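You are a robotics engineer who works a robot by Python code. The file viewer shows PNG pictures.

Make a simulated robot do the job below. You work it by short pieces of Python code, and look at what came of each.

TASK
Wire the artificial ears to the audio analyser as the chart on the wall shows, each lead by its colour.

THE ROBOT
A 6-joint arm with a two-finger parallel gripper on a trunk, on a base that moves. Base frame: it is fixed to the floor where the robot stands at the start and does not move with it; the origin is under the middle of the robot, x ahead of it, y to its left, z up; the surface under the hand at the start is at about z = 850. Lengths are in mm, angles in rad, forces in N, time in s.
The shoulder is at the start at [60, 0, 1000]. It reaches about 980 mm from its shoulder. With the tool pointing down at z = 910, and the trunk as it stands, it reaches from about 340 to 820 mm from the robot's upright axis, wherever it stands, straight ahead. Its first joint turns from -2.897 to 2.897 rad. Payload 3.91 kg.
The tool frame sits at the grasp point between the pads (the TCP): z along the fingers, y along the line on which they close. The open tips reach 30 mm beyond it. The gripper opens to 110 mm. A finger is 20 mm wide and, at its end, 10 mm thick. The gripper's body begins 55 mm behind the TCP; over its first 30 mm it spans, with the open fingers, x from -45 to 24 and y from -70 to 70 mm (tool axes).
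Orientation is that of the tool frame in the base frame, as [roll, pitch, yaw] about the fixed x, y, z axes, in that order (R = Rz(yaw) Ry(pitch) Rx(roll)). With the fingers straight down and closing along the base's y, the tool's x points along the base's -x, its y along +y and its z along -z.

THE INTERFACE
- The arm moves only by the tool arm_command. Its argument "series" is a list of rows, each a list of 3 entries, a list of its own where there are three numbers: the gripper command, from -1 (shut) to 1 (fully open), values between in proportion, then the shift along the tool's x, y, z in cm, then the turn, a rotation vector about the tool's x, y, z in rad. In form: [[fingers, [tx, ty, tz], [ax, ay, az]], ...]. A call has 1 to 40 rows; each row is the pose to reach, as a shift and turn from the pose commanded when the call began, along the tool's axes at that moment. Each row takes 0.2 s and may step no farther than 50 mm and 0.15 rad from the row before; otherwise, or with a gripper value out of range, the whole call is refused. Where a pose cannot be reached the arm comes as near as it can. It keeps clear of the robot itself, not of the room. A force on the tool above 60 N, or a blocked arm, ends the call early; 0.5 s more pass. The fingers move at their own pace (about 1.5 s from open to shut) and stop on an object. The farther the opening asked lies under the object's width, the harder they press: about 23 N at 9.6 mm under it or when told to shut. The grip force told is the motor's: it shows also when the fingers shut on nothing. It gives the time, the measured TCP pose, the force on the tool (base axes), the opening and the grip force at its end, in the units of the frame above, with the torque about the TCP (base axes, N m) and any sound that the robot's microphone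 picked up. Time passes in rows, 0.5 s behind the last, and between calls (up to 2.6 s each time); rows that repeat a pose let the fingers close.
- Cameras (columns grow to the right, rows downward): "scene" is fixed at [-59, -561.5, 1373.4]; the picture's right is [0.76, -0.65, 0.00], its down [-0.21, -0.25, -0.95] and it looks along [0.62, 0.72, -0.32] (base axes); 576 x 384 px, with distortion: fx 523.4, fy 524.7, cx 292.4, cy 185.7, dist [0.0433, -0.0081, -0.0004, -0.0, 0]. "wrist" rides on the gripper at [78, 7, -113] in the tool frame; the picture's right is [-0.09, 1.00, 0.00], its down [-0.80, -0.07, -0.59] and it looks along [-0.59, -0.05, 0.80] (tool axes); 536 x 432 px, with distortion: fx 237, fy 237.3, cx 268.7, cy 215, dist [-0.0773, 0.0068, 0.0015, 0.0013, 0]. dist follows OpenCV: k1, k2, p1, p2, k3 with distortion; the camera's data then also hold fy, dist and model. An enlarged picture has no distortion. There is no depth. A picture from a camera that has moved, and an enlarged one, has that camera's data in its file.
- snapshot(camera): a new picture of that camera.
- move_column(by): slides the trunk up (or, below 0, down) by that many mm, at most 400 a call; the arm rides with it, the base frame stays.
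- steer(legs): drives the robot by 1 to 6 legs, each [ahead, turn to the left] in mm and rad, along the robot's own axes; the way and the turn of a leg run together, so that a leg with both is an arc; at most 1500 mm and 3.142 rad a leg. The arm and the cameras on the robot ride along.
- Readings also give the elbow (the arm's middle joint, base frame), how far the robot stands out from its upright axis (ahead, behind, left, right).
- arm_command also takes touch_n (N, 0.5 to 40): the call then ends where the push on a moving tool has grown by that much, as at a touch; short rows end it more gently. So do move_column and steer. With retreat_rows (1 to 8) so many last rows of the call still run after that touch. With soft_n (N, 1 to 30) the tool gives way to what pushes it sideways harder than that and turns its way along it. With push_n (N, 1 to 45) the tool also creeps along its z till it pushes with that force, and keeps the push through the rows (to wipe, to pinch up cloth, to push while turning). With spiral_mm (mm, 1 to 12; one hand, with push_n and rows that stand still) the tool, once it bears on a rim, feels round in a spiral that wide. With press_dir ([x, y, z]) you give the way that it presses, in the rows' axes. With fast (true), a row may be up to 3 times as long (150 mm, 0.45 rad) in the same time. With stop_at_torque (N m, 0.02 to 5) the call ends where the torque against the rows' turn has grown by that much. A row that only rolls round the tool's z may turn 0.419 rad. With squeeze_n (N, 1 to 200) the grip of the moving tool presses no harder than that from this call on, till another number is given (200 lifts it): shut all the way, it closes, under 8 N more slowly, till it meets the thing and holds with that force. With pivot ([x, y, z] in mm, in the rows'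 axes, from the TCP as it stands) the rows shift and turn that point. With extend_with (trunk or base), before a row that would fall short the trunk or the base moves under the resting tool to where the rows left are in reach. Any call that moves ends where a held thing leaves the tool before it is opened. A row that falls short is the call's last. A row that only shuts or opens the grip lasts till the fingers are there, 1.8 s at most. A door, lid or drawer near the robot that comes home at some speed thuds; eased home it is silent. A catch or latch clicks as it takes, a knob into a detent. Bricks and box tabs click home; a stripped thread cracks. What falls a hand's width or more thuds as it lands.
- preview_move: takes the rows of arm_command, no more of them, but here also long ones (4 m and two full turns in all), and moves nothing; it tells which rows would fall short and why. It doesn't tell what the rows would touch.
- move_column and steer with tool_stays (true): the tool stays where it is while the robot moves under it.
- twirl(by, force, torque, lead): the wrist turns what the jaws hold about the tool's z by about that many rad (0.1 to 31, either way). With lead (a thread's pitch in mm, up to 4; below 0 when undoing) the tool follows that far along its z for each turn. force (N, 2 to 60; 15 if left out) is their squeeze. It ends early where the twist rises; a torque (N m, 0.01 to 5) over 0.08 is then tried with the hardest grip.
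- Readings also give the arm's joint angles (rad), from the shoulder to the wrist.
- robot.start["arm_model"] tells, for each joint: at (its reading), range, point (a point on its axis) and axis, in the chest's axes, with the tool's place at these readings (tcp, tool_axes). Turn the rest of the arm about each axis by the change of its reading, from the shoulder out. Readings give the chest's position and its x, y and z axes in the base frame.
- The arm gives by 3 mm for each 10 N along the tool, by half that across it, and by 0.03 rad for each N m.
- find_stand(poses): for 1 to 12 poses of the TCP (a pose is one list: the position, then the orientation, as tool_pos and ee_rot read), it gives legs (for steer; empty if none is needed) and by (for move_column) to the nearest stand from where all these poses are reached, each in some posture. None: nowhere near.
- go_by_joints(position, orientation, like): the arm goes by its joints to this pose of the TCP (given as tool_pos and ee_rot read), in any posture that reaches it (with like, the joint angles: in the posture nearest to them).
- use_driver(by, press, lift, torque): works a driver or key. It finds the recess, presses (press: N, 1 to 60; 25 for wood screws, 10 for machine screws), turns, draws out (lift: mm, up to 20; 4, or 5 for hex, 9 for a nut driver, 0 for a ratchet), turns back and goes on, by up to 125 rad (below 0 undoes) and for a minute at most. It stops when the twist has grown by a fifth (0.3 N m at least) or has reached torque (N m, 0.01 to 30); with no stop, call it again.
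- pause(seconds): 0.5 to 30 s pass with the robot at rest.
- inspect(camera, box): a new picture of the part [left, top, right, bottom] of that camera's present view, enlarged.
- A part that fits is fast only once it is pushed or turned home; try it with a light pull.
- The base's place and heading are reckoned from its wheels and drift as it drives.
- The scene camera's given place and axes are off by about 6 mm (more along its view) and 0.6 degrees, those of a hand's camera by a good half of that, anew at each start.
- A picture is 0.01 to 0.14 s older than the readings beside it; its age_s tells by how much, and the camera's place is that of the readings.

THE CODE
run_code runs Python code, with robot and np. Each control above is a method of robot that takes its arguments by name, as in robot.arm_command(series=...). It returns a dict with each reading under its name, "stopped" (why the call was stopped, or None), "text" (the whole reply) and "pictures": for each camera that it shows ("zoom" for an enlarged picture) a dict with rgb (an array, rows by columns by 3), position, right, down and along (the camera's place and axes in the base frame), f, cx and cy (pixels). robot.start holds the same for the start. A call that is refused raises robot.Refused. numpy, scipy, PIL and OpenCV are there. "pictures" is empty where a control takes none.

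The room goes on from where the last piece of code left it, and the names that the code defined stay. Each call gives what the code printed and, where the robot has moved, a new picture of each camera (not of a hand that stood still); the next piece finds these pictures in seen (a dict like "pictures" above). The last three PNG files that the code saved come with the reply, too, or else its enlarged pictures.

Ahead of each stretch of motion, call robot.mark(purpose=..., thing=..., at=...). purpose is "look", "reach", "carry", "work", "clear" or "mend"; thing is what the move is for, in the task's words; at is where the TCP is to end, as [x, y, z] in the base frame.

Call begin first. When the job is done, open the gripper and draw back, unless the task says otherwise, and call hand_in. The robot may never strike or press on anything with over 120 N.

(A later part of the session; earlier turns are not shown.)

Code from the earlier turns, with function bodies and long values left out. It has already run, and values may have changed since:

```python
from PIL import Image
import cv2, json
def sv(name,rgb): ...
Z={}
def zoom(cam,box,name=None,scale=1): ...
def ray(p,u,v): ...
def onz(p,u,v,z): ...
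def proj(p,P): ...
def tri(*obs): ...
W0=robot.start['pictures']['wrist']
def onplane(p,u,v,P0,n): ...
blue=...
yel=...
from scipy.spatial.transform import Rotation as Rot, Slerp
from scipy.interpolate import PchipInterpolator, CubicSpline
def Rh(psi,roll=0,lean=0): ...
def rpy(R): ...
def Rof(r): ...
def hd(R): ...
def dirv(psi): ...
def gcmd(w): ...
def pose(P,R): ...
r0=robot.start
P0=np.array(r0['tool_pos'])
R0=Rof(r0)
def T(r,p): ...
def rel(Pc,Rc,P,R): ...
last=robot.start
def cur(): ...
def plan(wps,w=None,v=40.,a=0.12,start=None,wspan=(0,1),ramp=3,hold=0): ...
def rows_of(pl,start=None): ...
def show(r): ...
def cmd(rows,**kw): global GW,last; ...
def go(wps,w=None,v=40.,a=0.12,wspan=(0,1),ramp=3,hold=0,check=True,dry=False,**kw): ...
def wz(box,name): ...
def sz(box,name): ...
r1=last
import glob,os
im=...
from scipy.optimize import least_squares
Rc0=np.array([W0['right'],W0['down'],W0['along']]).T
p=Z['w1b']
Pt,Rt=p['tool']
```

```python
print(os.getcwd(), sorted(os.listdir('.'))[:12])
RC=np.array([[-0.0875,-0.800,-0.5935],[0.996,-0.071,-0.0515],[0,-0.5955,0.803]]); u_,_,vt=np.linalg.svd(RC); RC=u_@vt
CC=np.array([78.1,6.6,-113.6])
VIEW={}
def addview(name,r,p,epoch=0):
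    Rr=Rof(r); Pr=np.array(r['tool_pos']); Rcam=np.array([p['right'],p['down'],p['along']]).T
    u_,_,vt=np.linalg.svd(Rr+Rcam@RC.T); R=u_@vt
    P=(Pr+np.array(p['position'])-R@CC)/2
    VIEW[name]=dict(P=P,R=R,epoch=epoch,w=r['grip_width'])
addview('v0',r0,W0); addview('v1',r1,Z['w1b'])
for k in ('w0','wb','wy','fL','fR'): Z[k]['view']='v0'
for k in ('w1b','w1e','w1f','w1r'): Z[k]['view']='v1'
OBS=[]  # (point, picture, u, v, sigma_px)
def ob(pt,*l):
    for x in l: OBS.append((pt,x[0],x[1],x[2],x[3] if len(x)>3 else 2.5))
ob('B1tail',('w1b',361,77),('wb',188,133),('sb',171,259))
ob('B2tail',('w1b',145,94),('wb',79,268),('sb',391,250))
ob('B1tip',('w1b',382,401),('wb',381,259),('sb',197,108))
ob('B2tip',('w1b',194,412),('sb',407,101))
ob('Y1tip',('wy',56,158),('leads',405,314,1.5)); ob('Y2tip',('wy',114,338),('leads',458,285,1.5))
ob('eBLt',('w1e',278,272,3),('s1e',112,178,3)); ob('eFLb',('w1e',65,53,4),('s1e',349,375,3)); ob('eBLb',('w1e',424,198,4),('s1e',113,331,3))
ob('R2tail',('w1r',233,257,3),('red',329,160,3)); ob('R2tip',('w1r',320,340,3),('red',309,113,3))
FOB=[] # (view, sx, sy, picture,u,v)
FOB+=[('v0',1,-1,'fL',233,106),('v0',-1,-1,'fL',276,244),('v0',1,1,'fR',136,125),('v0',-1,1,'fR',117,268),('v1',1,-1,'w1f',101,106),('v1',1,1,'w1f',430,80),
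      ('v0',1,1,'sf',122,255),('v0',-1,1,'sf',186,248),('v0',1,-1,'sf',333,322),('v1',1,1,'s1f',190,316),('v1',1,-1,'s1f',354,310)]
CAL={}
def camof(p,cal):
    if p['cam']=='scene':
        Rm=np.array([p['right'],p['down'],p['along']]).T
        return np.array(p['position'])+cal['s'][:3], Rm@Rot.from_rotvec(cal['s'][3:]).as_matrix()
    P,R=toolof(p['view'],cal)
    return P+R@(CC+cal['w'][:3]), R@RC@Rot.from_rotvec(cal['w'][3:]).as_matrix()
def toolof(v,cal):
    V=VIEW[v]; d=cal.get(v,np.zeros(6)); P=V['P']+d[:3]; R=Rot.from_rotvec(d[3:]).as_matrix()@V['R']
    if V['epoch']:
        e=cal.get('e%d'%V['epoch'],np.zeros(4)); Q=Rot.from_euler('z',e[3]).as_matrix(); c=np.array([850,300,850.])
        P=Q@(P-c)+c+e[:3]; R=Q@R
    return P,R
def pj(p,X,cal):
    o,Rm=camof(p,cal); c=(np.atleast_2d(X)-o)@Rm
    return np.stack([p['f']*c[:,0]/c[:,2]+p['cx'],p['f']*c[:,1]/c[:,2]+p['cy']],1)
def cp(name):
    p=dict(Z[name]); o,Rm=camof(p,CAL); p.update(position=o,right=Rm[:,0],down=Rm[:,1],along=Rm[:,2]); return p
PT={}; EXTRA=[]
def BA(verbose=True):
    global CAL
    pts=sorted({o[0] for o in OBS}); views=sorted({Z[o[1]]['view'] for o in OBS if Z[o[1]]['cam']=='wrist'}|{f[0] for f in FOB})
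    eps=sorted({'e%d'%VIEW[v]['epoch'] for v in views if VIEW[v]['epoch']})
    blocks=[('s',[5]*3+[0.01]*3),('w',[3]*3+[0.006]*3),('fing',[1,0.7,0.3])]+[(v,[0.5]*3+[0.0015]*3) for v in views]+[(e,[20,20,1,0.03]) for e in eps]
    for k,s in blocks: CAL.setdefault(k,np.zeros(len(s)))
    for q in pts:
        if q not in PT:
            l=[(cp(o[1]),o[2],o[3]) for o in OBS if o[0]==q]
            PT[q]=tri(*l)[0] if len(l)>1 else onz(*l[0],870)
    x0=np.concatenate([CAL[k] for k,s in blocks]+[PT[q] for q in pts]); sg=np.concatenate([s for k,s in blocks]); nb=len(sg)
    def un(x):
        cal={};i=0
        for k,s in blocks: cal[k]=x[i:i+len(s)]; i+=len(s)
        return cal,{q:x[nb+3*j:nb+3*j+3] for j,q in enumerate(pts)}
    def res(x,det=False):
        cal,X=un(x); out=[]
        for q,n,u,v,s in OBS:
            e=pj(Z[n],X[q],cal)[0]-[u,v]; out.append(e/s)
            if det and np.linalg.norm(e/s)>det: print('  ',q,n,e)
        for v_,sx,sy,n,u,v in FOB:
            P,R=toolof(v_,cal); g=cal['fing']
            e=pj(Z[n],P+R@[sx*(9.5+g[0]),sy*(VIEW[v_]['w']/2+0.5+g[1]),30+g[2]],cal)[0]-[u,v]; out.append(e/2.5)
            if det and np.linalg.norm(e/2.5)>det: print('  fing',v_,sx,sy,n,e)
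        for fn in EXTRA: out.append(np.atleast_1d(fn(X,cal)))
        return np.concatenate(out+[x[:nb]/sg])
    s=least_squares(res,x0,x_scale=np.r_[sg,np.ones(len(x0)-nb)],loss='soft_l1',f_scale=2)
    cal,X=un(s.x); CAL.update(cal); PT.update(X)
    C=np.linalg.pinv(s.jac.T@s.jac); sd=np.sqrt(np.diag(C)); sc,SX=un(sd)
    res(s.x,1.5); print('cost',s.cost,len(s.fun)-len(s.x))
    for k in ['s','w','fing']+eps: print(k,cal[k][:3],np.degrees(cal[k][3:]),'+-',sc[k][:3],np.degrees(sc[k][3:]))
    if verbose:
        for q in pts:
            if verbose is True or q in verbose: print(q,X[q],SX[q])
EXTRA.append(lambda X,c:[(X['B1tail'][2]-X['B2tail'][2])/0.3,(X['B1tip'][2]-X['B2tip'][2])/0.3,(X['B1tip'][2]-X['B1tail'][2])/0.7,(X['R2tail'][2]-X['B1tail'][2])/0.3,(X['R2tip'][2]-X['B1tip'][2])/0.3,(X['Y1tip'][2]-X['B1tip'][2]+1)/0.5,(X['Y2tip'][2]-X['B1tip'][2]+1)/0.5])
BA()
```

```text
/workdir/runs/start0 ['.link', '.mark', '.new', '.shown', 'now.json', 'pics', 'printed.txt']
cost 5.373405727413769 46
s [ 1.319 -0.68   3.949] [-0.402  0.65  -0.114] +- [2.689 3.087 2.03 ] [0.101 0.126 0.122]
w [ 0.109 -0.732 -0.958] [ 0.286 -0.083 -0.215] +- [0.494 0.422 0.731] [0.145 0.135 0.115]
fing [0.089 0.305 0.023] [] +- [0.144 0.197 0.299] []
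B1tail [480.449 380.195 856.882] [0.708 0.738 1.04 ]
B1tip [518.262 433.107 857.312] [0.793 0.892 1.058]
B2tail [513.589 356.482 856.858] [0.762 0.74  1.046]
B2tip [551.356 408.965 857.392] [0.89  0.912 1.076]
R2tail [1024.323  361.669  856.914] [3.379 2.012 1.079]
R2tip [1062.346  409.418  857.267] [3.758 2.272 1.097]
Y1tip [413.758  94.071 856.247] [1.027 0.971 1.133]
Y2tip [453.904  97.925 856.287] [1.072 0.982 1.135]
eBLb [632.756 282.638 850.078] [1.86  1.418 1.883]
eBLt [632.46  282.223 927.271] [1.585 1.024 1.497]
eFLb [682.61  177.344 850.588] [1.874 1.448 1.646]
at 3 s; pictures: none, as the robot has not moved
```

```python
A=cp('an');E=cp('ear');E1=cp('s1e');W=cp('w0')
aFL=onz(A,59,347,850); aFR=onz(A,412,203,850); t=(aFR-aFL)/np.linalg.norm(aFR-aFL); nA=np.array([-t[1],t[0],0]); print(aFL,aFR,np.degrees(np.arctan2(t[1],t[0])))
SK={}
for n,uv in [('IN1',(100,256)),('IN2',(163,231)),('IN3',(222,208)),('OUTA',(338,163)),('OUTB',(390,143)),('topL',(58,190)),('topR',(417,62))]: SK[n]=onplane(A,*uv,aFL,nA); print(n,SK[n])
eFL=onz(E1,349,375,850); eFR=onz(E,357,229,850); t=(eFR-eFL)/np.linalg.norm(eFR-eFL); nE=np.array([-t[1],t[0],0]); print(eFL,eFR,np.degrees(np.arctan2(t[1],t[0])))
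d=PT['eBLb']-PT['eFLb']; print('side',np.degrees(np.arctan2(d[1],d[0])),np.linalg.norm(d))
for n,uv in [('EARL',(235,283)),('DRIVE',(287,225)),('EARR',(335,172)),('topL',(198,223)),('topR',(365,53))]: SK[n]=onplane(E,*uv,eFL,nE); print(n,SK[n])
for n,c_ in (('blue',blue),('yel',yel)):
    P=np.array([onz(W,u,v,853) for u,v in c_]); cs=CubicSpline(np.arange(len(P)),P)(np.linspace(0,len(P)-1,500)); print(n,np.linalg.norm(np.diff(cs,axis=0),axis=1).sum())
tl=SK['EARL']-36*nE; t3=SK['IN3']-36*nA
print(tl,t3,'left route',sum(np.linalg.norm((a-b)[:2]) for a,b in [(tl,PT['eFLb']),(PT['eFLb'],PT['eBLb']),(PT['eBLb'],t3)]))
print('blue post',onz(E1,246,150,934),'red post',onz(E1,335,75,934))
for z in (975,985,995): print(z,onz(E1,247,41,z))
```

```text
[814.749 480.856 850.   ] [1091.382  521.063  850.   ] 8.269675514339934
IN1 [843.279 485.002 887.097]
IN2 [888.526 491.579 887.568]
IN3 [932.777 498.011 887.815]
OUTA [1025.551  511.495  888.214]
OUTB [1069.845  517.933  888.31 ]
topL [814.342 480.797 926.786]
topR [1091.225  521.04   927.306]
[684.889 179.045 850.   ] [857.888 258.015 850.   ] 24.535412827670484
side 115.33604950889979 116.50128009289992
EARL [721.27  195.653 886.831]
DRIVE [774.314 219.866 887.762]
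EARR [827.433 244.113 888.445]
topL [683.462 178.394 927.605]
topR [857.94  258.039 929.055]
blue 592.0996935308979
yel 634.4581494087965
[736.219 162.903 886.831] [937.955 462.385 887.815] left route 526.2169809347354
blue post [690.737 255.882 934.   ] red post [792.078 301.613 934.   ]
975 [714.287 281.85  975.   ]
985 [695.1   260.872 985.   ]
995 [675.914 239.895 995.   ]
at 3 s; pictures: none, as the robot has not moved
```

```python
def best():  # best estimate of present tool pose
    return cur()
ax=PT['B1tip']-PT['B1tail']; psi=np.degrees(np.arctan2(ax[1],ax[0])); G=PT['B1tail']+20*dirv(psi); G[2]=882
Pv,Rv=toolof('v1',CAL); print(psi,G,Pv,hd(Rv))
robot.mark(purpose="reach",thing="blue lead's plug",at=G.tolist())
st=(Pv,Rv)
pl=plan([(G+[0,0,35],Rh(psi)),(G,Rh(psi))],w=34,v=30,start=st,ramp=3,hold=1)
r=cmd(rows_of(pl,st))
wz([215,125,325,225],'w2'); sz([170,215,230,260],'s2')
```

```text
54.4486099282759 [492.078 396.467 882.   ] [498.077 399.676 999.77 ] 54.888390707600024
t 4.5 pos [491.4, 397.4, 881.3] hd 54.64 z [ 0.002 -0.    -1.   ] F [0.2, -0.8, -0.1] Tq [0.01, 0.02, -0.01] w 34.8 0.1 stopped None q [-0.745, 0.665, 0.0, 1.592, -0.002, 0.885, -0.206]
   > joints allow a turn about the tool's z of: [3.142, -2.793]
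at 4 s; pictures: scene, wrist, 046_zoom.png, 047_zoom.png
```

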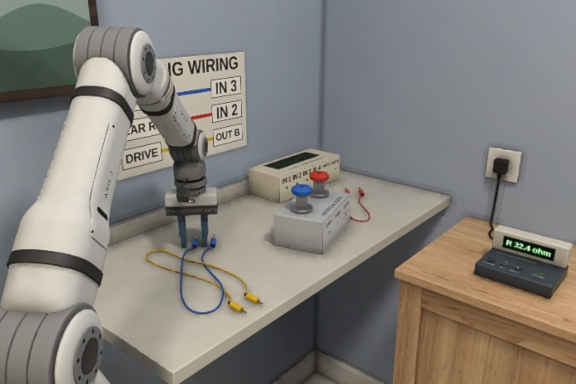

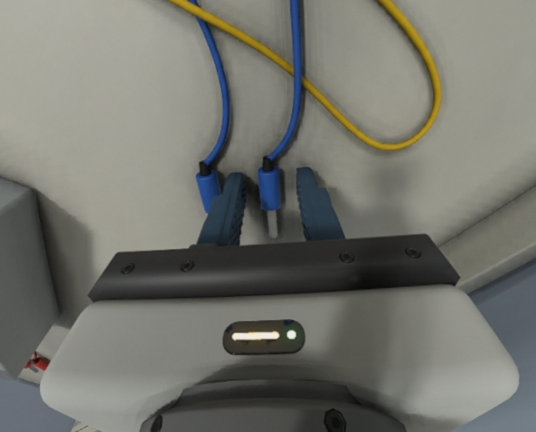

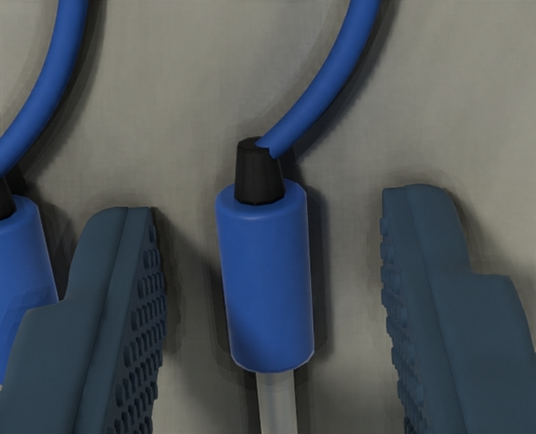

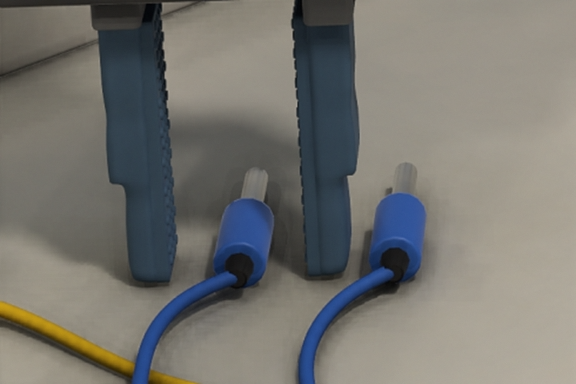

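```python
r2=last; addview('v2',r2,Z['w2']); Z['w2']['view']='v2'
ob('B1tail',('w2',258,146,3)); FOB+=[('v2',1,-1,'w2',151,207),('v2',1,1,'w2',384,188),('v2',1,1,'s2',170,282),('v2',1,-1,'s2',308,276)]
r=cmd([[-1,[0,0,0],[0,0,0]]])
wz([225,145,315,245],'w2g')
P,R=cur()
go([(P+[0,0,60],Rh(54.5)),([455,335,1080],Rh(54.5,0,-10)),([425,265,1300],Rh(54.5,0,-35)),([425,255,1545],Rh(54.5,0,-60))],dry=True)
```

```text
t 5.2 pos [491.8, 397.1, 881.3] hd 54.64 z [ 0.001 -0.002 -1.   ] F [-0.3, 0.6, -0.1] Tq [-0.01, -0.01, -0.02] w 13.0 22.9 stopped None q [-0.745, 0.663, 0.0, 1.592, -0.002, 0.887, -0.208]
   > mean force: [0.03, -0.32, -0.06]
   > joints allow a turn about the tool's z of: [3.142, -2.793]
PREVIEW 21 every row is in reach
at 5 s; pictures: scene, wrist, 050_zoom.png
```

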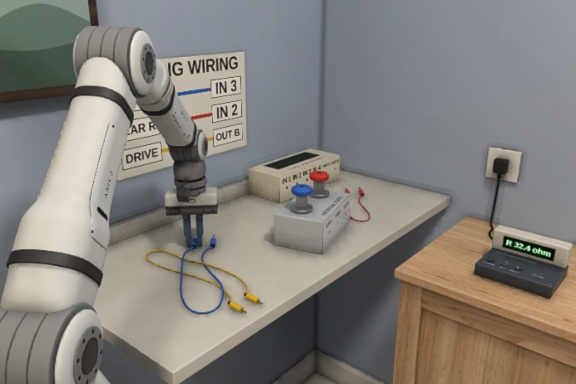

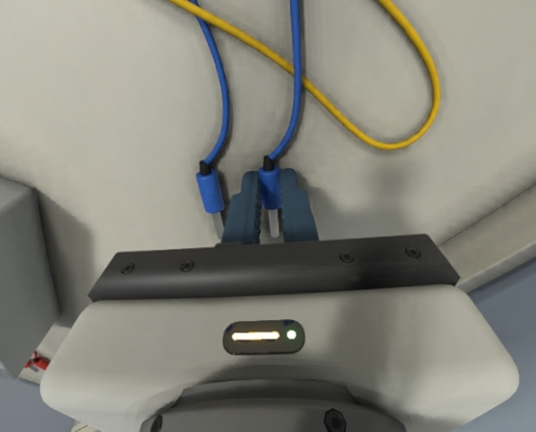

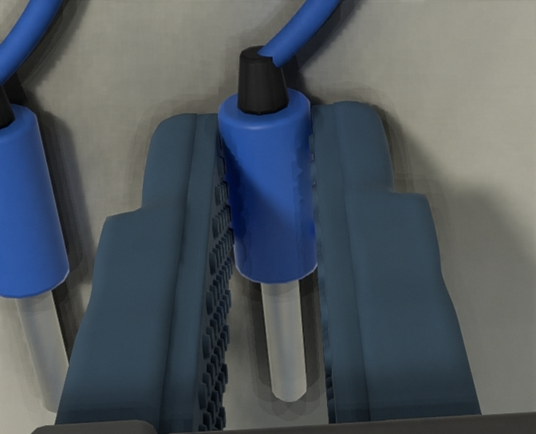

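```python
addview('v2g',last,Z['w2g']); Z['w2g']['view']='v2g'
robot.mark(purpose="carry",thing="blue lead, lifted clear of the yellow lead on its way to EAR L",at=[425,255,1545])
P,R=cur()
go([(P+[0,0,60],Rh(54.5)),([455,335,1080],Rh(54.5,0,-10)),([420,255,1370],Rh(54.5,0,-42))],v=36)
sz([130,200,290,335],'s3')
```

```text
t 9.3 pos [417.7, 251.1, 1369.9] hd 54.58 z [ 0.388  0.545 -0.743] F [0.1, -0.3, -0.5] Tq [0.03, -0.04, 0.0] w 13.0 22.8 stopped None q [-0.464, -0.192, 0.0, 1.527, 0.351, 1.155, -0.522]
   > joints allow a turn about the tool's z of: [3.491, -2.443]
at 10 s; pictures: scene, wrist, 055_zoom.png
```

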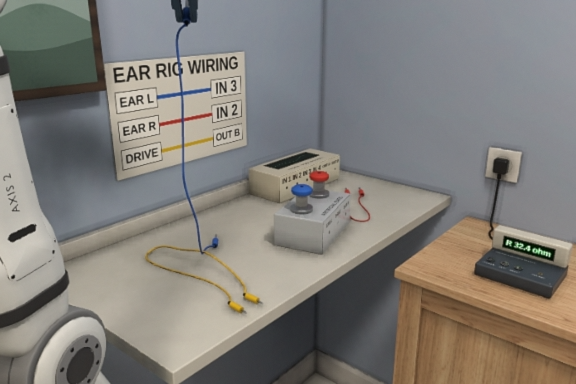

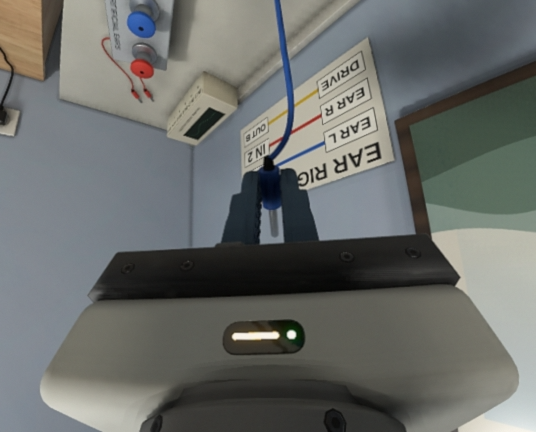

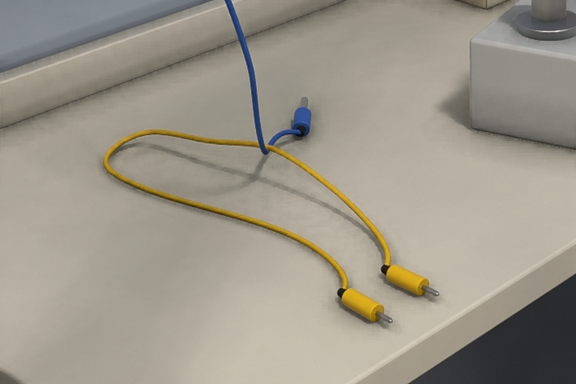

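```python
rr=robot.snapshot(camera='wrist'); print({k:v for k,v in rr.items() if k!='pictures'}); p=rr['pictures']['wrist']; print(p['position'], p['position']-Rof(last)@CC)
wz([85,0,205,110],'w3a'); wz([155,65,255,150],'w3b')
addview('v3',last,Z['w3a']); Z['w3a']['view']=Z['w3b']['view']='v3'
```

```text
{'stopped': None, 'text': 'taken', 'taken': ''}
[ 336.8  146.  1402.5] [ 419.924  251.375 1370.336]
at 10 s; pictures: 058_zoom.png, 059_zoom.png
```

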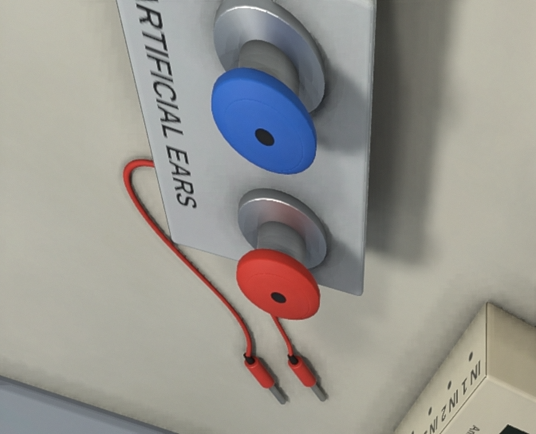

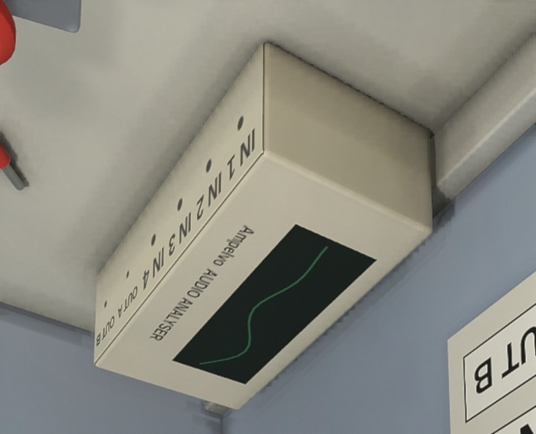

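```python
ob('IN1',('w3b',240.5,122.5,1.5),('an',100,256,1.5)); ob('IN2',('w3b',208.5,165.5,1.5),('an',163,231,1.5)); ob('IN3',('w3b',179.5,204.5,1.5),('an',222,208,1.5))
ob('OUTA',('w3b',127.5,274.5,1.5),('an',338,163,1.5)); ob('OUTB',('w3b',105.5,304,1.5),('an',390,143,1.5))
ob('capB',('w3a',265,137,1.5),('an',190,248,1.5)); ob('capR',('w3a',278,297.5,1.5),('an',295,166,1.5))
ob('R2tail',('w3a',248,357,2)); ob('R2tip',('w3a',283,402,2)); ob('R1tip',('w3a',325,399,2),('red',221,117,3))
ob('aTL',('w3b',265,153,2.5),('an',58,190,3)); ob('aTR',('w3b',96,364,2.5),('an',417,62,3))
BA()
P,R=cur()
go([([400,250,1480],Rh(54.5,0,-55)),([385,245,1570],Rh(54.5,0,-65))],v=22)
sz([110,170,290,335],'s4')
```

```text
cost 7.043778358513776 70
s [ 1.404 -0.491  3.855] [-0.392  0.655 -0.133] +- [2.291 2.627 1.805] [0.094 0.111 0.109]
w [ 0.143 -0.828 -0.949] [ 0.272 -0.066 -0.218] +- [0.446 0.347 0.644] [0.115 0.114 0.097]
fing [0.093 0.293 0.015] [] +- [0.14  0.165 0.297] []
B1tail [480.474 380.273 856.98 ] [0.504 0.535 0.798]
B1tip [518.396 433.136 857.414] [0.633 0.76  0.813]
B2tail [513.733 356.512 856.958] [0.613 0.621 0.807]
B2tip [551.506 408.996 857.496] [0.732 0.808 0.836]
IN1 [839.811 480.64  889.21 ] [2.693 2.653 1.834]
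IN2 [885.494 487.935 889.33 ] [2.982 2.82  1.919]
IN3 [930.848 495.468 889.131] [3.289 2.994 2.008]
OUTA [1025.459  511.038  888.569] [3.97  3.36  2.194]
OUTB [1070.873  518.531  888.215] [4.323 3.544 2.287]
R1tip [1033.516  437.358  854.355] [5.053 3.818 3.056]
R2tail [1024.545  362.017  857.014] [2.801 1.791 0.847]
R2tip [1062.682  409.594  857.369] [3.123 2.023 0.862]
Y1tip [413.915  94.109 856.351] [0.903 0.827 0.907]
Y2tip [454.058  97.97  856.393] [0.946 0.835 0.909]
aTL [812.297 478.521 927.734] [3.498 3.397 2.63 ]
aTR [1095.868  525.256  925.626] [6.151 4.747 3.203]
capB [691.836 256.978 986.908] [1.537 1.323 1.155]
capR [791.283 303.351 987.012] [2.064 1.716 1.324]
eBLb [632.922 282.717 850.194] [1.758 1.322 1.762]
eBLt [632.577 282.285 927.379] [1.5   0.927 1.398]
eFLb [682.798 177.47  850.688] [1.744 1.273 1.506]
t 12.8 pos [386.4, 244.8, 1571.6] hd 53.49 z [ 0.531  0.738 -0.417] F [0.7, -0.4, -0.1] Tq [0.0, 0.01, -0.02] w 13.0 23.3 stopped None q [-0.403, -0.178, 0.0, 1.093, 0.531, 1.201, -0.45]
   > joints allow a turn about the tool's z of: [3.316, -2.443]
at 14 s; pictures: scene, wrist, 062_zoom.png
```

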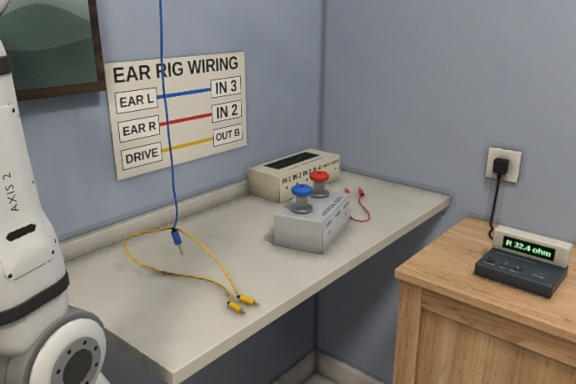

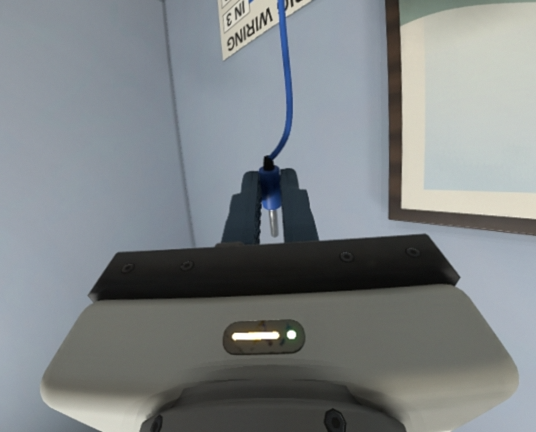

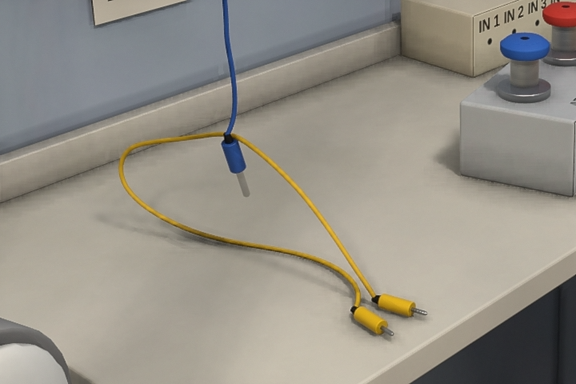

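```python
sz([155,215,203,260],'s4a'); sz([115,215,265,320],'s4b')
C=cp('s4a')
for z in (930,950,970,990): print(z,onz(cp('s4'),228,137,z))
print(cur()[0]+cur()[1]@[20,0,24.5])
```

```text
930 [420.378 351.006 930.   ]
950 [399.004 310.179 950.   ]
970 [377.631 269.353 970.   ]
990 [356.257 228.526 990.   ]
[ 394.463  256.171 1543.211]
at 14 s; pictures: 064_zoom.png, 065_zoom.png
```

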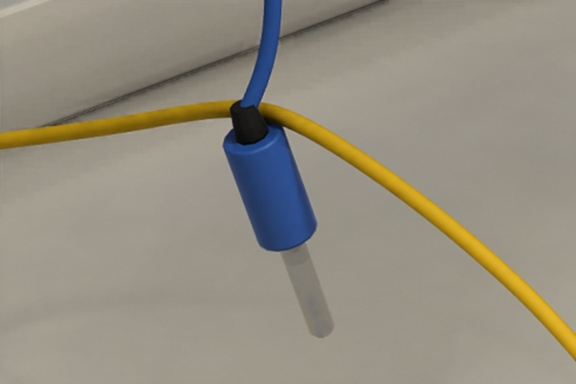

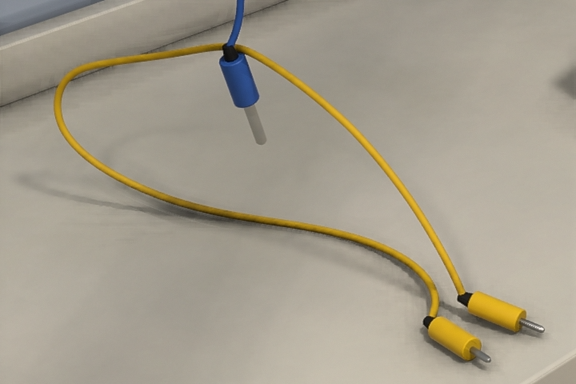

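```python
robot.mark(purpose="work",thing="blue lead, drawn free of the yellow lead",at=[280,212,1575])
go([([280,212,1575],Rh(54.5,0,-65))],v=35,ramp=2)
sz([70,190,280,335],'s5')
```

```text
t 15.6 pos [279.9, 212.1, 1574.8] hd 54.98 z [ 0.526  0.737 -0.424] F [0.2, -0.5, -1.0] Tq [-0.02, 0.02, 0.01] w 13.0 23.3 stopped None q [-0.494, -0.394, 0.0, 1.223, 0.436, 1.253, -0.354]
   > joints allow a turn about the tool's z of: [3.316, -2.618]
at 17 s; pictures: scene, wrist, 068_zoom.png
```

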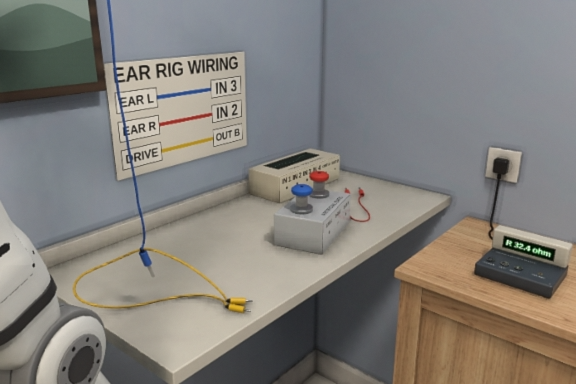

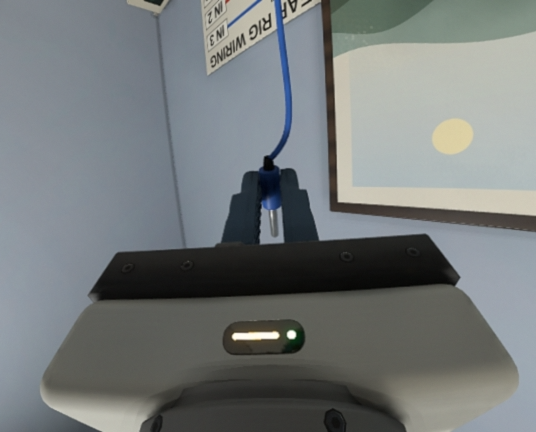

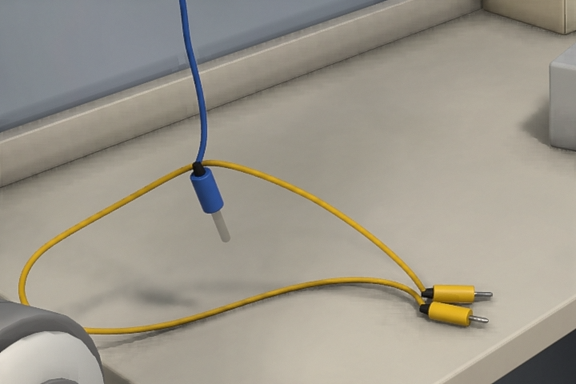

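```python
sz([125,238,173,280],'s5a'); sz([135,241,159,257],'s5c'); sz([205,283,265,323],'s5b')
for z in (930,950,970,990): print(z,onz(cp('s5'),197,165,z))
print(cur()[0]+cur()[1]@[20,0,24.5])
```

```text
930 [318.836 295.437 930.   ]
950 [302.003 257.095 950.   ]
970 [285.17  218.754 970.   ]
990 [268.337 180.412 990.   ]
[ 287.92   223.221 1546.3  ]
at 18 s; pictures: 070_zoom.png, 071_zoom.png, 072_zoom.png
```

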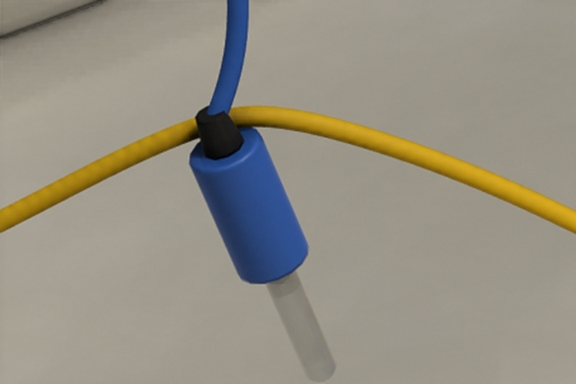

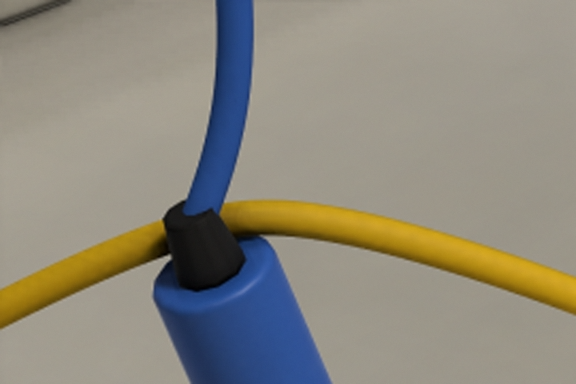

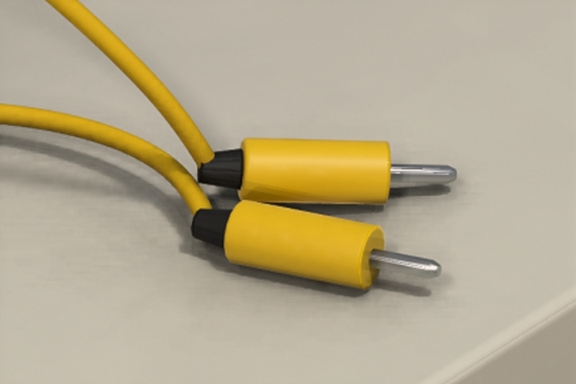

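```python
robot.mark(purpose="mend",thing="blue lead's free plug, caught on the yellow lead",at=[425,345,1545])
go([([425,345,1545],Rh(68,0,-65))],v=28,ramp=2)
sz([110,190,290,335],'s6'); 
print(cur()[0]+cur()[1]@[20,0,24.5])
```

```text
t 20.5 pos [424.7, 344.0, 1544.6] hd 68.10 z [ 0.339  0.839 -0.425] F [-0.5, 1.0, -1.2] Tq [-0.01, -0.03, -0.01] w 13.0 23.3 stopped None q [-0.525, 0.035, 0.0, 0.962, 0.644, 1.194, -0.592]
   > joints allow a turn about the tool's z of: [3.491, -2.269]
[ 429.839  356.68  1516.086]
at 21 s; pictures: scene, wrist, 075_zoom.png
```

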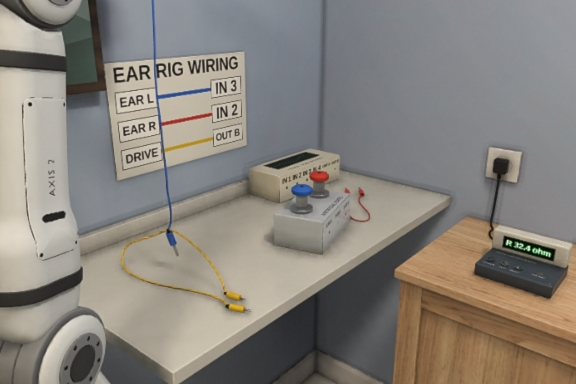

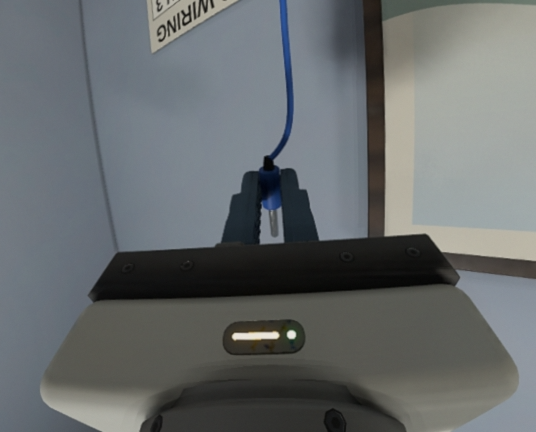

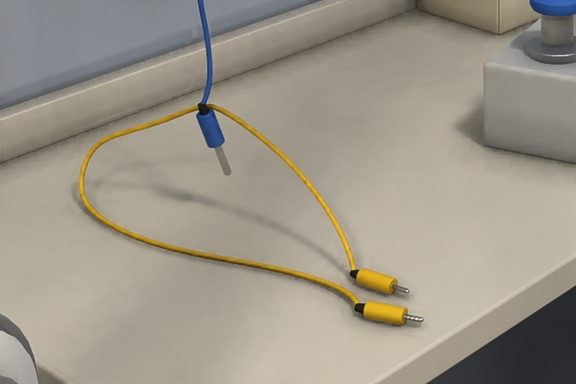

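```python
print(onz(cp('s6'),203,107,938),onz(cp('s6'),228,175,877))
robot.mark(purpose="mend",thing="blue lead's free plug, laid down over the yellow lead",at=[570,350,1492])
go([([465,350,1519],Rh(66,0,-65)),([570,350,1492],Rh(60,0,-65))],v=20,ramp=2)
sz([120,190,280,320],'s7'); 
```

```text
[398.246 335.961 938.   ] [412.846 331.826 877.   ]
t 23.0 pos [570.4, 351.4, 1491.5] hd 59.51 z [ 0.455  0.787 -0.418] F [-0.5, 0.3, 0.8] Tq [-0.02, 0.02, 0.0] w 13.0 23.1 stopped None q [-0.426, 0.281, 0.0, 0.813, 0.642, 1.089, -0.623]
   > joints allow a turn about the tool's z of: [3.491, -2.269]
at 23 s; pictures: scene, wrist, 079_zoom.png
```

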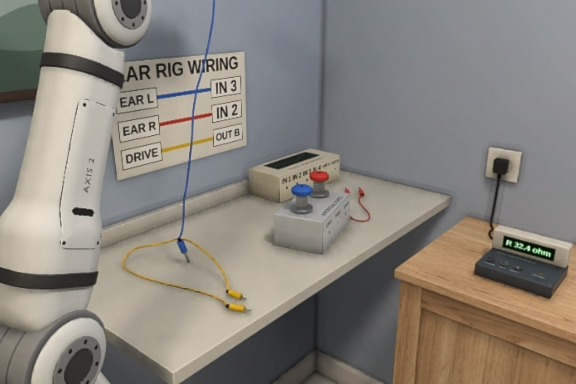

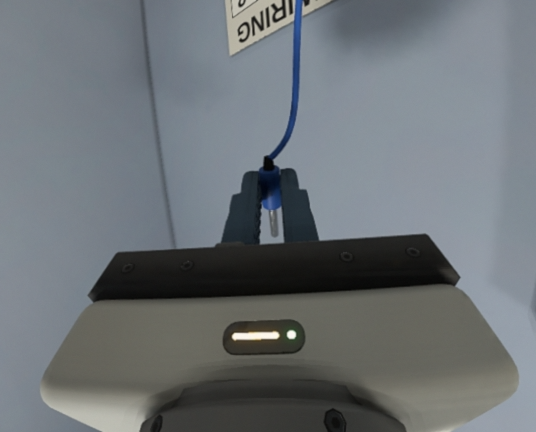

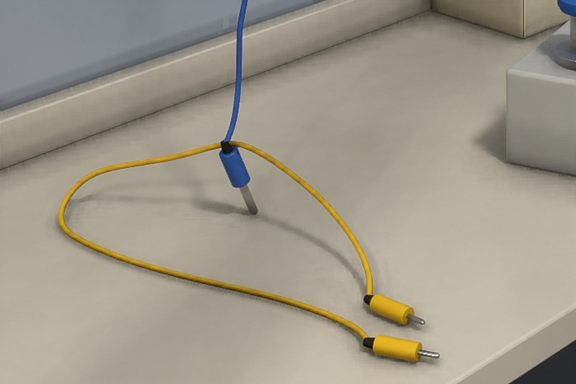

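```python
robot.mark(purpose="mend",thing="blue lead's free plug, laid down over the yellow lead",at=[720,365,1450])
r=go([([650,360,1476],Rh(50,0,-73)),([720,365,1450],Rh(42,0,-80))],v=22,ramp=2)
sz([120,190,280,320],'s8'); 
```

```text
t 25.3 pos [721.0, 365.8, 1447.7] hd 42.55 z [ 0.729  0.661 -0.179] F [-0.3, -1.1, -0.9] Tq [-0.01, -0.02, -0.06] w 13.0 22.8 stopped None q [-0.422, 0.483, 0.0, 0.778, 0.595, 0.578, -0.574]
   > joints allow a turn about the tool's z of: [3.491, -2.443]
at 26 s; pictures: scene, wrist, 083_zoom.png
```

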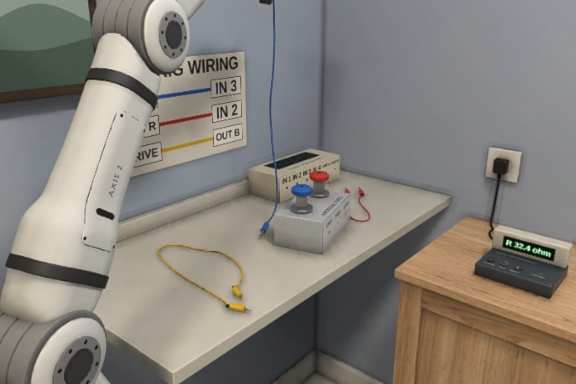

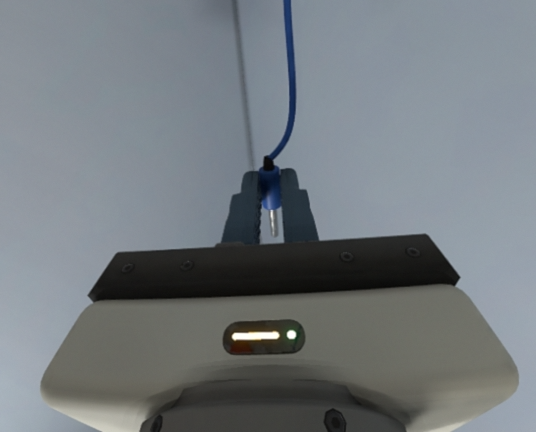

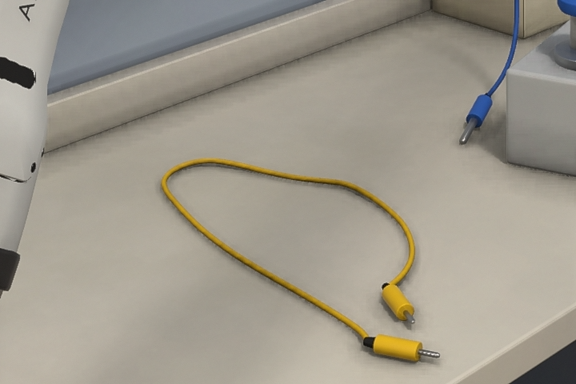

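```python
sz([245,195,305,255],'s8a')
print(onz(cp('s8'),463,142,853),[onz(cp('s8'),488,95,z) for z in (857,870,880,890)])
print(cur()[0]+cur()[1]@[20,0,24.5])
for uv in [(385,287),(412,321),(366,342),(438,356)]: print(onz(cp('s8'),*uv,856))
```

```text
[627.035 331.829 853.   ] [array([695.27 , 385.192, 857.   ]), array([676.458, 361.524, 870.   ]), array([661.987, 343.318, 880.   ]), array([647.516, 325.112, 890.   ])]
[ 736.216  379.58  1423.641]
[447.373 183.454 856.   ]
[436.123 138.191 856.   ]
[400.482 136.994 856.   ]
[424.591  95.803 856.   ]
at 26 s; pictures: 085_zoom.png
```

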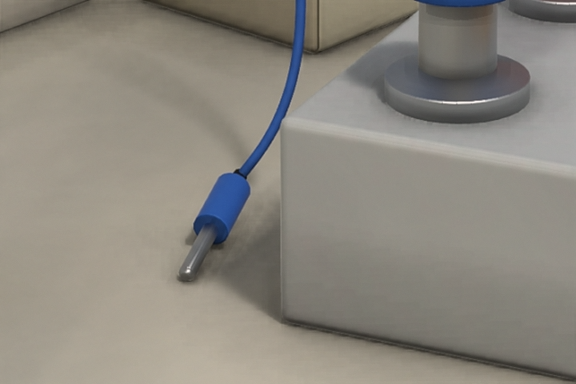

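```python
robot.mark(purpose="carry",thing="blue lead: free plug laid on open bench, held plug to EAR L",at=[540,320,1370])
r=go([([645,345,1495],Rh(44,0,-80)),([615,375,1530],Rh(47,0,-82)),([592,425,1528],Rh(52,0,-82)),([555,415,1480],Rh(58,0,-74)),([530,320,1370],Rh(70,0,-55))],v=17,ramp=2)
sz([170,170,320,290],'s9'); 
```

```text
t 32.1 pos [529.7, 319.6, 1370.3] hd 70.51 z [ 0.277  0.77  -0.574] F [-1.3, -0.6, 0.3] Tq [0.02, 0.02, 0.02] w 13.0 23.0 stopped None q [-0.374, 0.115, 0.0, 1.297, 0.754, 1.112, -0.977]
   > joints allow a turn about the tool's z of: [3.84, -1.92]
at 33 s; pictures: scene, wrist, 088_zoom.png
```

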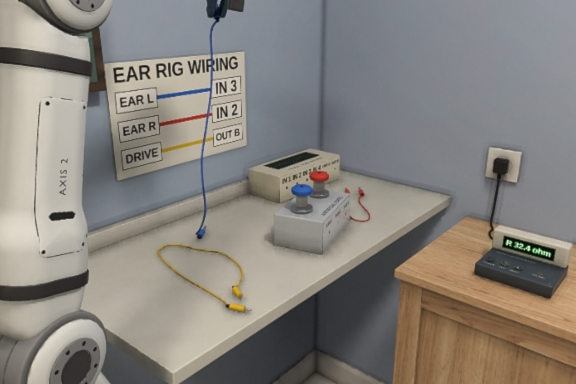

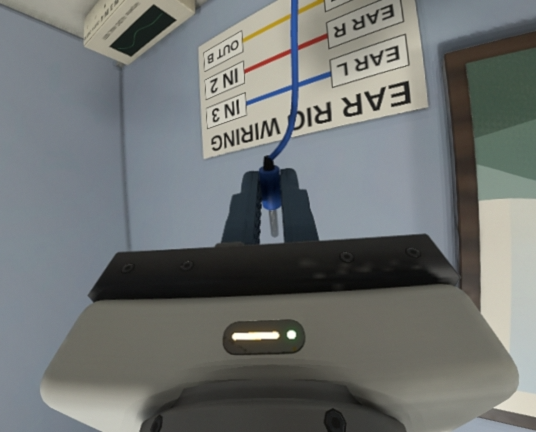

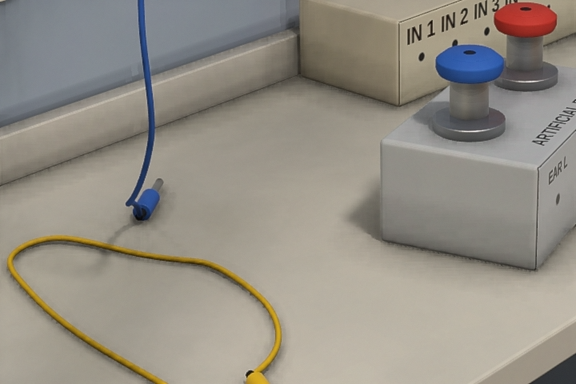

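```python
robot.mark(purpose="carry",thing="blue plug to EAR L",at=[728,181,911])
r=go([([585,235,1210],Rh(90,0,-28)),([635,125,1065],Rh(108,0,-6)),([680,83,991],Rh(115))],v=34)
wz([225,145,315,245],'w10g'); wz([110,140,230,240],'w10'); sz([170,190,320,310],'s10')
```

```text
t 36.6 pos [679.2, 81.8, 991.8] hd 114.85 z [-0.    -0.001 -1.   ] F [-0.8, 0.2, 0.1] Tq [-0.03, 0.0, 0.0] w 13.0 22.8 stopped None q [-0.133, 0.634, 0.0, 1.323, 0.0, 1.185, -1.874]
   > joints allow a turn about the tool's z of: [4.887, -1.047]
at 37 s; pictures: scene, wrist, 092_zoom.png, 093_zoom.png, 094_zoom.png
```

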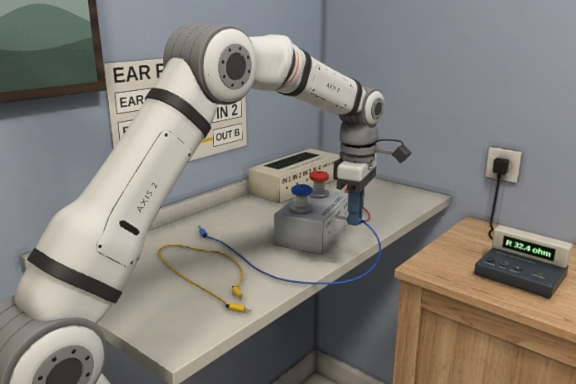

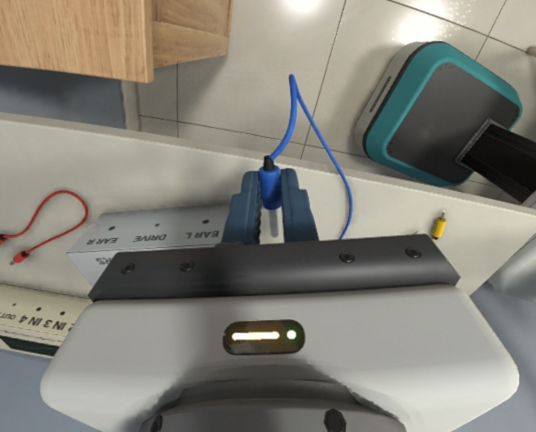

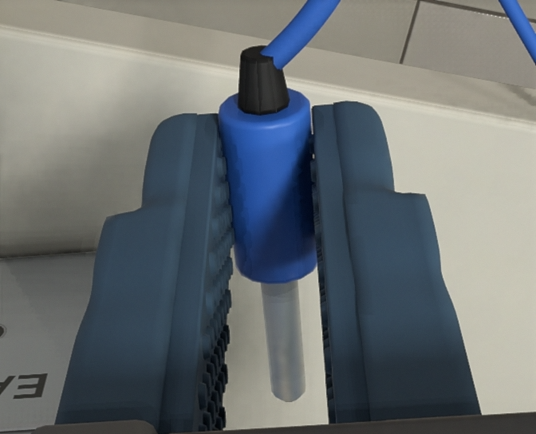

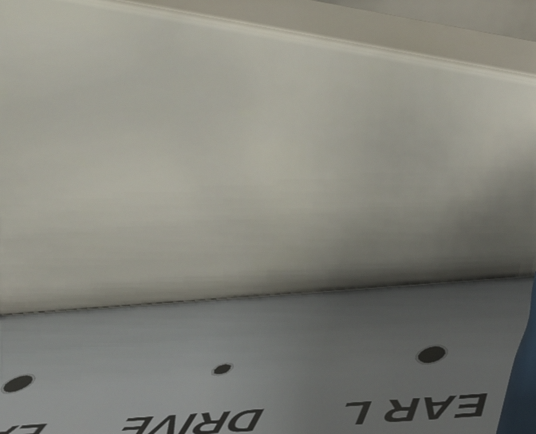

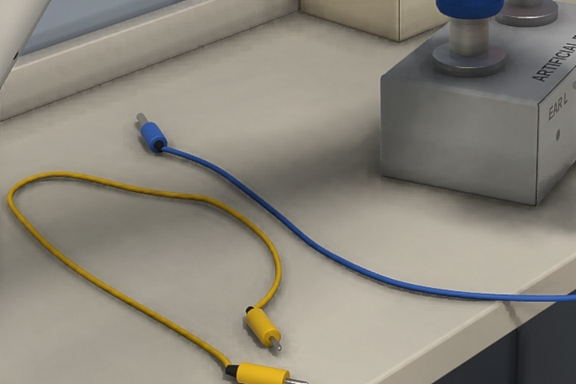

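```python
addview('v10',last,Z['w10']); Z['w10']['view']=Z['w10g']['view']='v10'
sz([310,190,382,238],'s10p'); wz([0,180,110,280],'w10r')['view']='v10'; wz([0,275,100,355],'w10a')['view']='v10'
```

```text
at 37 s; pictures: 096_zoom.png, 097_zoom.png, 098_zoom.png
```

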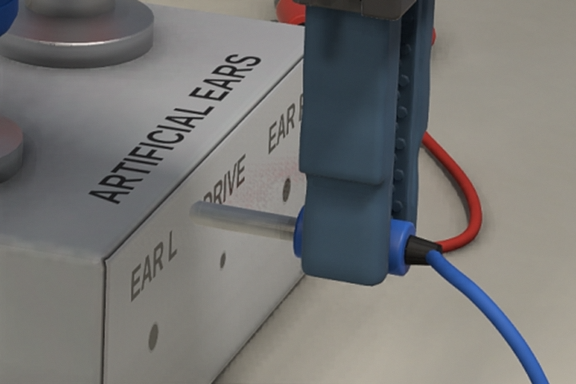

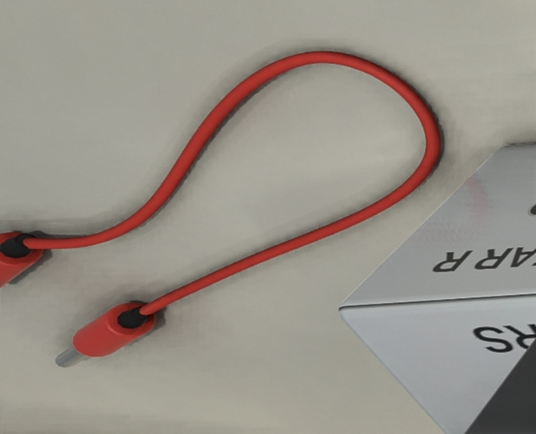

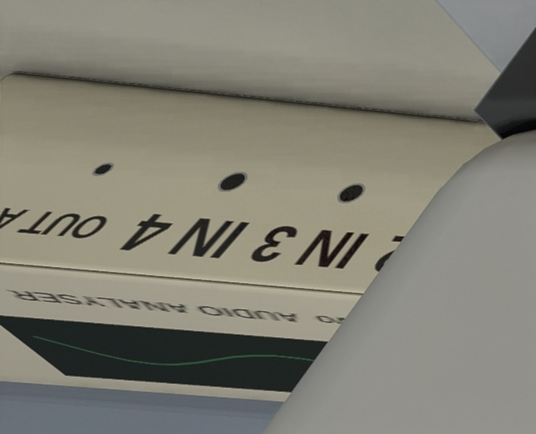

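```python
def blob(name,u,v,r=18):
    g=Z[name]['rgb'].astype(float).mean(2); u0,v0=int(round(u)),int(round(v))
    x0,y0=max(u0-r,0),max(v0-r,0); s=g[y0:v0+r+1,x0:u0+r+1]
    bg=np.median(np.r_[s[0],s[-1],s[:,0],s[:,-1]]); lo=g[v0-1:v0+2,u0-1:u0+2].mean()
    w=np.clip((bg-s)/(bg-lo),0,1); m=(w>0.5).astype(np.uint8); n,lab=cv2.connectedComponents(m); k=lab[v0-y0,u0-x0]
    m=cv2.dilate((lab==k).astype(np.uint8),np.ones((3,3),np.uint8))*np.clip((w-0.25)/0.5,0,1)
    yy,xx=np.mgrid[:s.shape[0],:s.shape[1]]; c=((xx*m).sum()/m.sum()+x0,(yy*m).sum()/m.sum()+y0)
    if np.hypot(c[0]-u,c[1]-v)>3: print('blob moved',name,(u,v),c)
    return c
def obb(pt,name,u,v,r=18,s=0.8):
    c=blob(name,u,v,r); OBS[:]=[o for o in OBS if not(o[0]==pt and o[1]==name)]; ob(pt,(name,c[0],c[1],s))
obb('EARL','w10',431,354,22); obb('DRIVE','w10',222,369); obb('EARR','w10',18,383,20)
obb('EARL','ear',235,283); obb('DRIVE','ear',287,225,12); obb('EARR','ear',335,172,14)
obb('EARL','s10p',153,337); obb('DRIVE','s10p',223,260,12); obb('EARR','s10p',287,189,15)
obb('IN3','w10a',351,193,20); obb('IN4','w10a',233,182,20); obb('OUTA','w10a',103,169)
for n,uv in [('IN1',(240,122)),('IN2',(208,165)),('IN3',(179,204)),('IN4',(153,241)),('OUTA',(127,274)),('OUTB',(105,304))]: obb(n,'w3b',*uv,9)
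for n,uv in [('IN1',(100,256)),('IN3',(222,208)),('OUTB',(390,143))]: obb(n,'an',*uv,12)
ob('R1tip',('w10r',59,362,3)); ob('R1tail',('w3a',292,356,2),('w10r',143,312,3)); ob('R2tail',('w10r',26,243,3))
def rowcon(names):
    def f(X,c):
        P=np.array([X[n] for n in names]); k=np.arange(len(P)); A_=np.stack([np.ones(len(P)),k],1)
        fit=A_@np.linalg.lstsq(A_,P[:,:2],rcond=None)[0]
        return np.r_[(P[:,:2]-fit).ravel()/0.2,(P[:,2]-P[:,2].mean())/0.1]
    return f
EXTRA.append(rowcon(['EARL','DRIVE','EARR'])); EXTRA.append(rowcon(['IN1','IN2','IN3','IN4','OUTA','OUTB']))
BA(['EARL','DRIVE','EARR','IN2','IN3','OUTB','R1tip','R1tail','R2tip','R2tail','B1tail','B1tip'])
d=PT['EARR']-PT['EARL']; print('ear face',np.degrees(np.arctan2(d[1],d[0])),np.linalg.norm(d)); d=PT['OUTB']-PT['IN1']; print('an face',np.degrees(np.arctan2(d[1],d[0])),np.linalg.norm(d))
Pv,Rv=toolof('v10',CAL); print(Pv,hd(Rv),Rv[:,2])
for n,a,b in [('tip',(289,397),(190,210)),('tail',(257,54),(437,252))]:
    X,e=tri((cp('w10g'),*a),(cp('s10p'),*b)); print(n,Rv.T@(X-Pv),e)
Pg,Rg=toolof('v2',CAL); print('at grasp',Rg.T@(PT['B1tip']-Pg),Rg.T@(PT['B1tail']-Pg))
```

```text
IN4 w10a [-1.7   -0.135]
   OUTA w10a [1.77 0.27]
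cost 19.349357003698188 116
s [-0.022 -1.813  3.519] [-0.339  0.686 -0.153] +- [1.819 1.866 1.697] [0.08  0.1   0.088]
w [ 0.243 -0.857 -0.907] [ 0.229 -0.052 -0.251] +- [0.412 0.286 0.592] [0.089 0.09  0.083]
fing [0.093 0.296 0.003] [] +- [0.14  0.158 0.297] []
B1tail [480.648 380.255 856.826] [0.447 0.517 0.703]
B1tip [518.644 433.222 857.203] [0.566 0.719 0.709]
DRIVE [773.369 217.95  888.927] [0.671 0.763 0.837]
EARL [718.917 192.442 888.946] [0.564 0.711 0.828]
EARR [827.827 243.487 888.935] [0.818 0.849 0.843]
IN2 [886.097 487.9   889.575] [1.322 1.393 1.034]
IN3 [932.05  495.372 889.548] [1.392 1.451 1.032]
OUTB [1070.539  517.497  889.566] [1.786 1.673 1.036]
R1tail [994.535 389.341 856.778] [2.859 2.728 2.507]
R1tip [1037.839  439.056  854.055] [3.183 3.068 2.275]
R2tail [1024.938  362.133  856.881] [1.541 1.354 0.752]
R2tip [1064.449  410.07   857.159] [2.357 1.626 0.763]
ear face 25.112005283145088 120.27924277865577
an face 9.124595085809112 233.41974339893005
[679.451  82.461 990.69 ] 114.87420100629286 [-0.001 -0.002 -1.   ]
tip [-45.706  -0.32   25.601] [0.1, 0.1]
tail [19.935 -0.334 25.759] [0.4, 0.4]
at grasp [-44.806  -0.809  24.01 ] [20.379 -0.572 24.417]
at 37 s; pictures: none, as the robot has not moved
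```

```python
TIP=np.array([-45.7,-0.3,25.6]); Ri=Rh(115.1); n_=dirv(115.1); S=PT['EARL'].copy()
def tcp_for(S,gap,R,tip): return S+R[:,0]*gap-R@tip
G=tcp_for(S,5,Ri,TIP); print(G)
st=(Pv,Rv)
pl=plan([(G-n_*16+[-6,-3,10],Ri),(G,Ri)],v=28,start=st,ramp=3,hold=1)
r=cmd(rows_of(pl,st))
wz([240,185,310,250],'w11'); sz([305,212,353,244],'s11')
```

```text
[740.152 146.403 914.546]
t 38.7 pos [738.0, 147.9, 915.6] hd 114.91 z [ 0.     0.006 -1.   ] F [0.4, 0.3, 0.6] Tq [-0.01, -0.02, 0.01] w 13.0 23.3 stopped None q [-0.211, 0.897, 0.0, 1.049, 0.005, 1.194, -1.796]
   > joints allow a turn about the tool's z of: [4.712, -1.222]
at 39 s; pictures: scene, wrist, 100_zoom.png, 101_zoom.png
```

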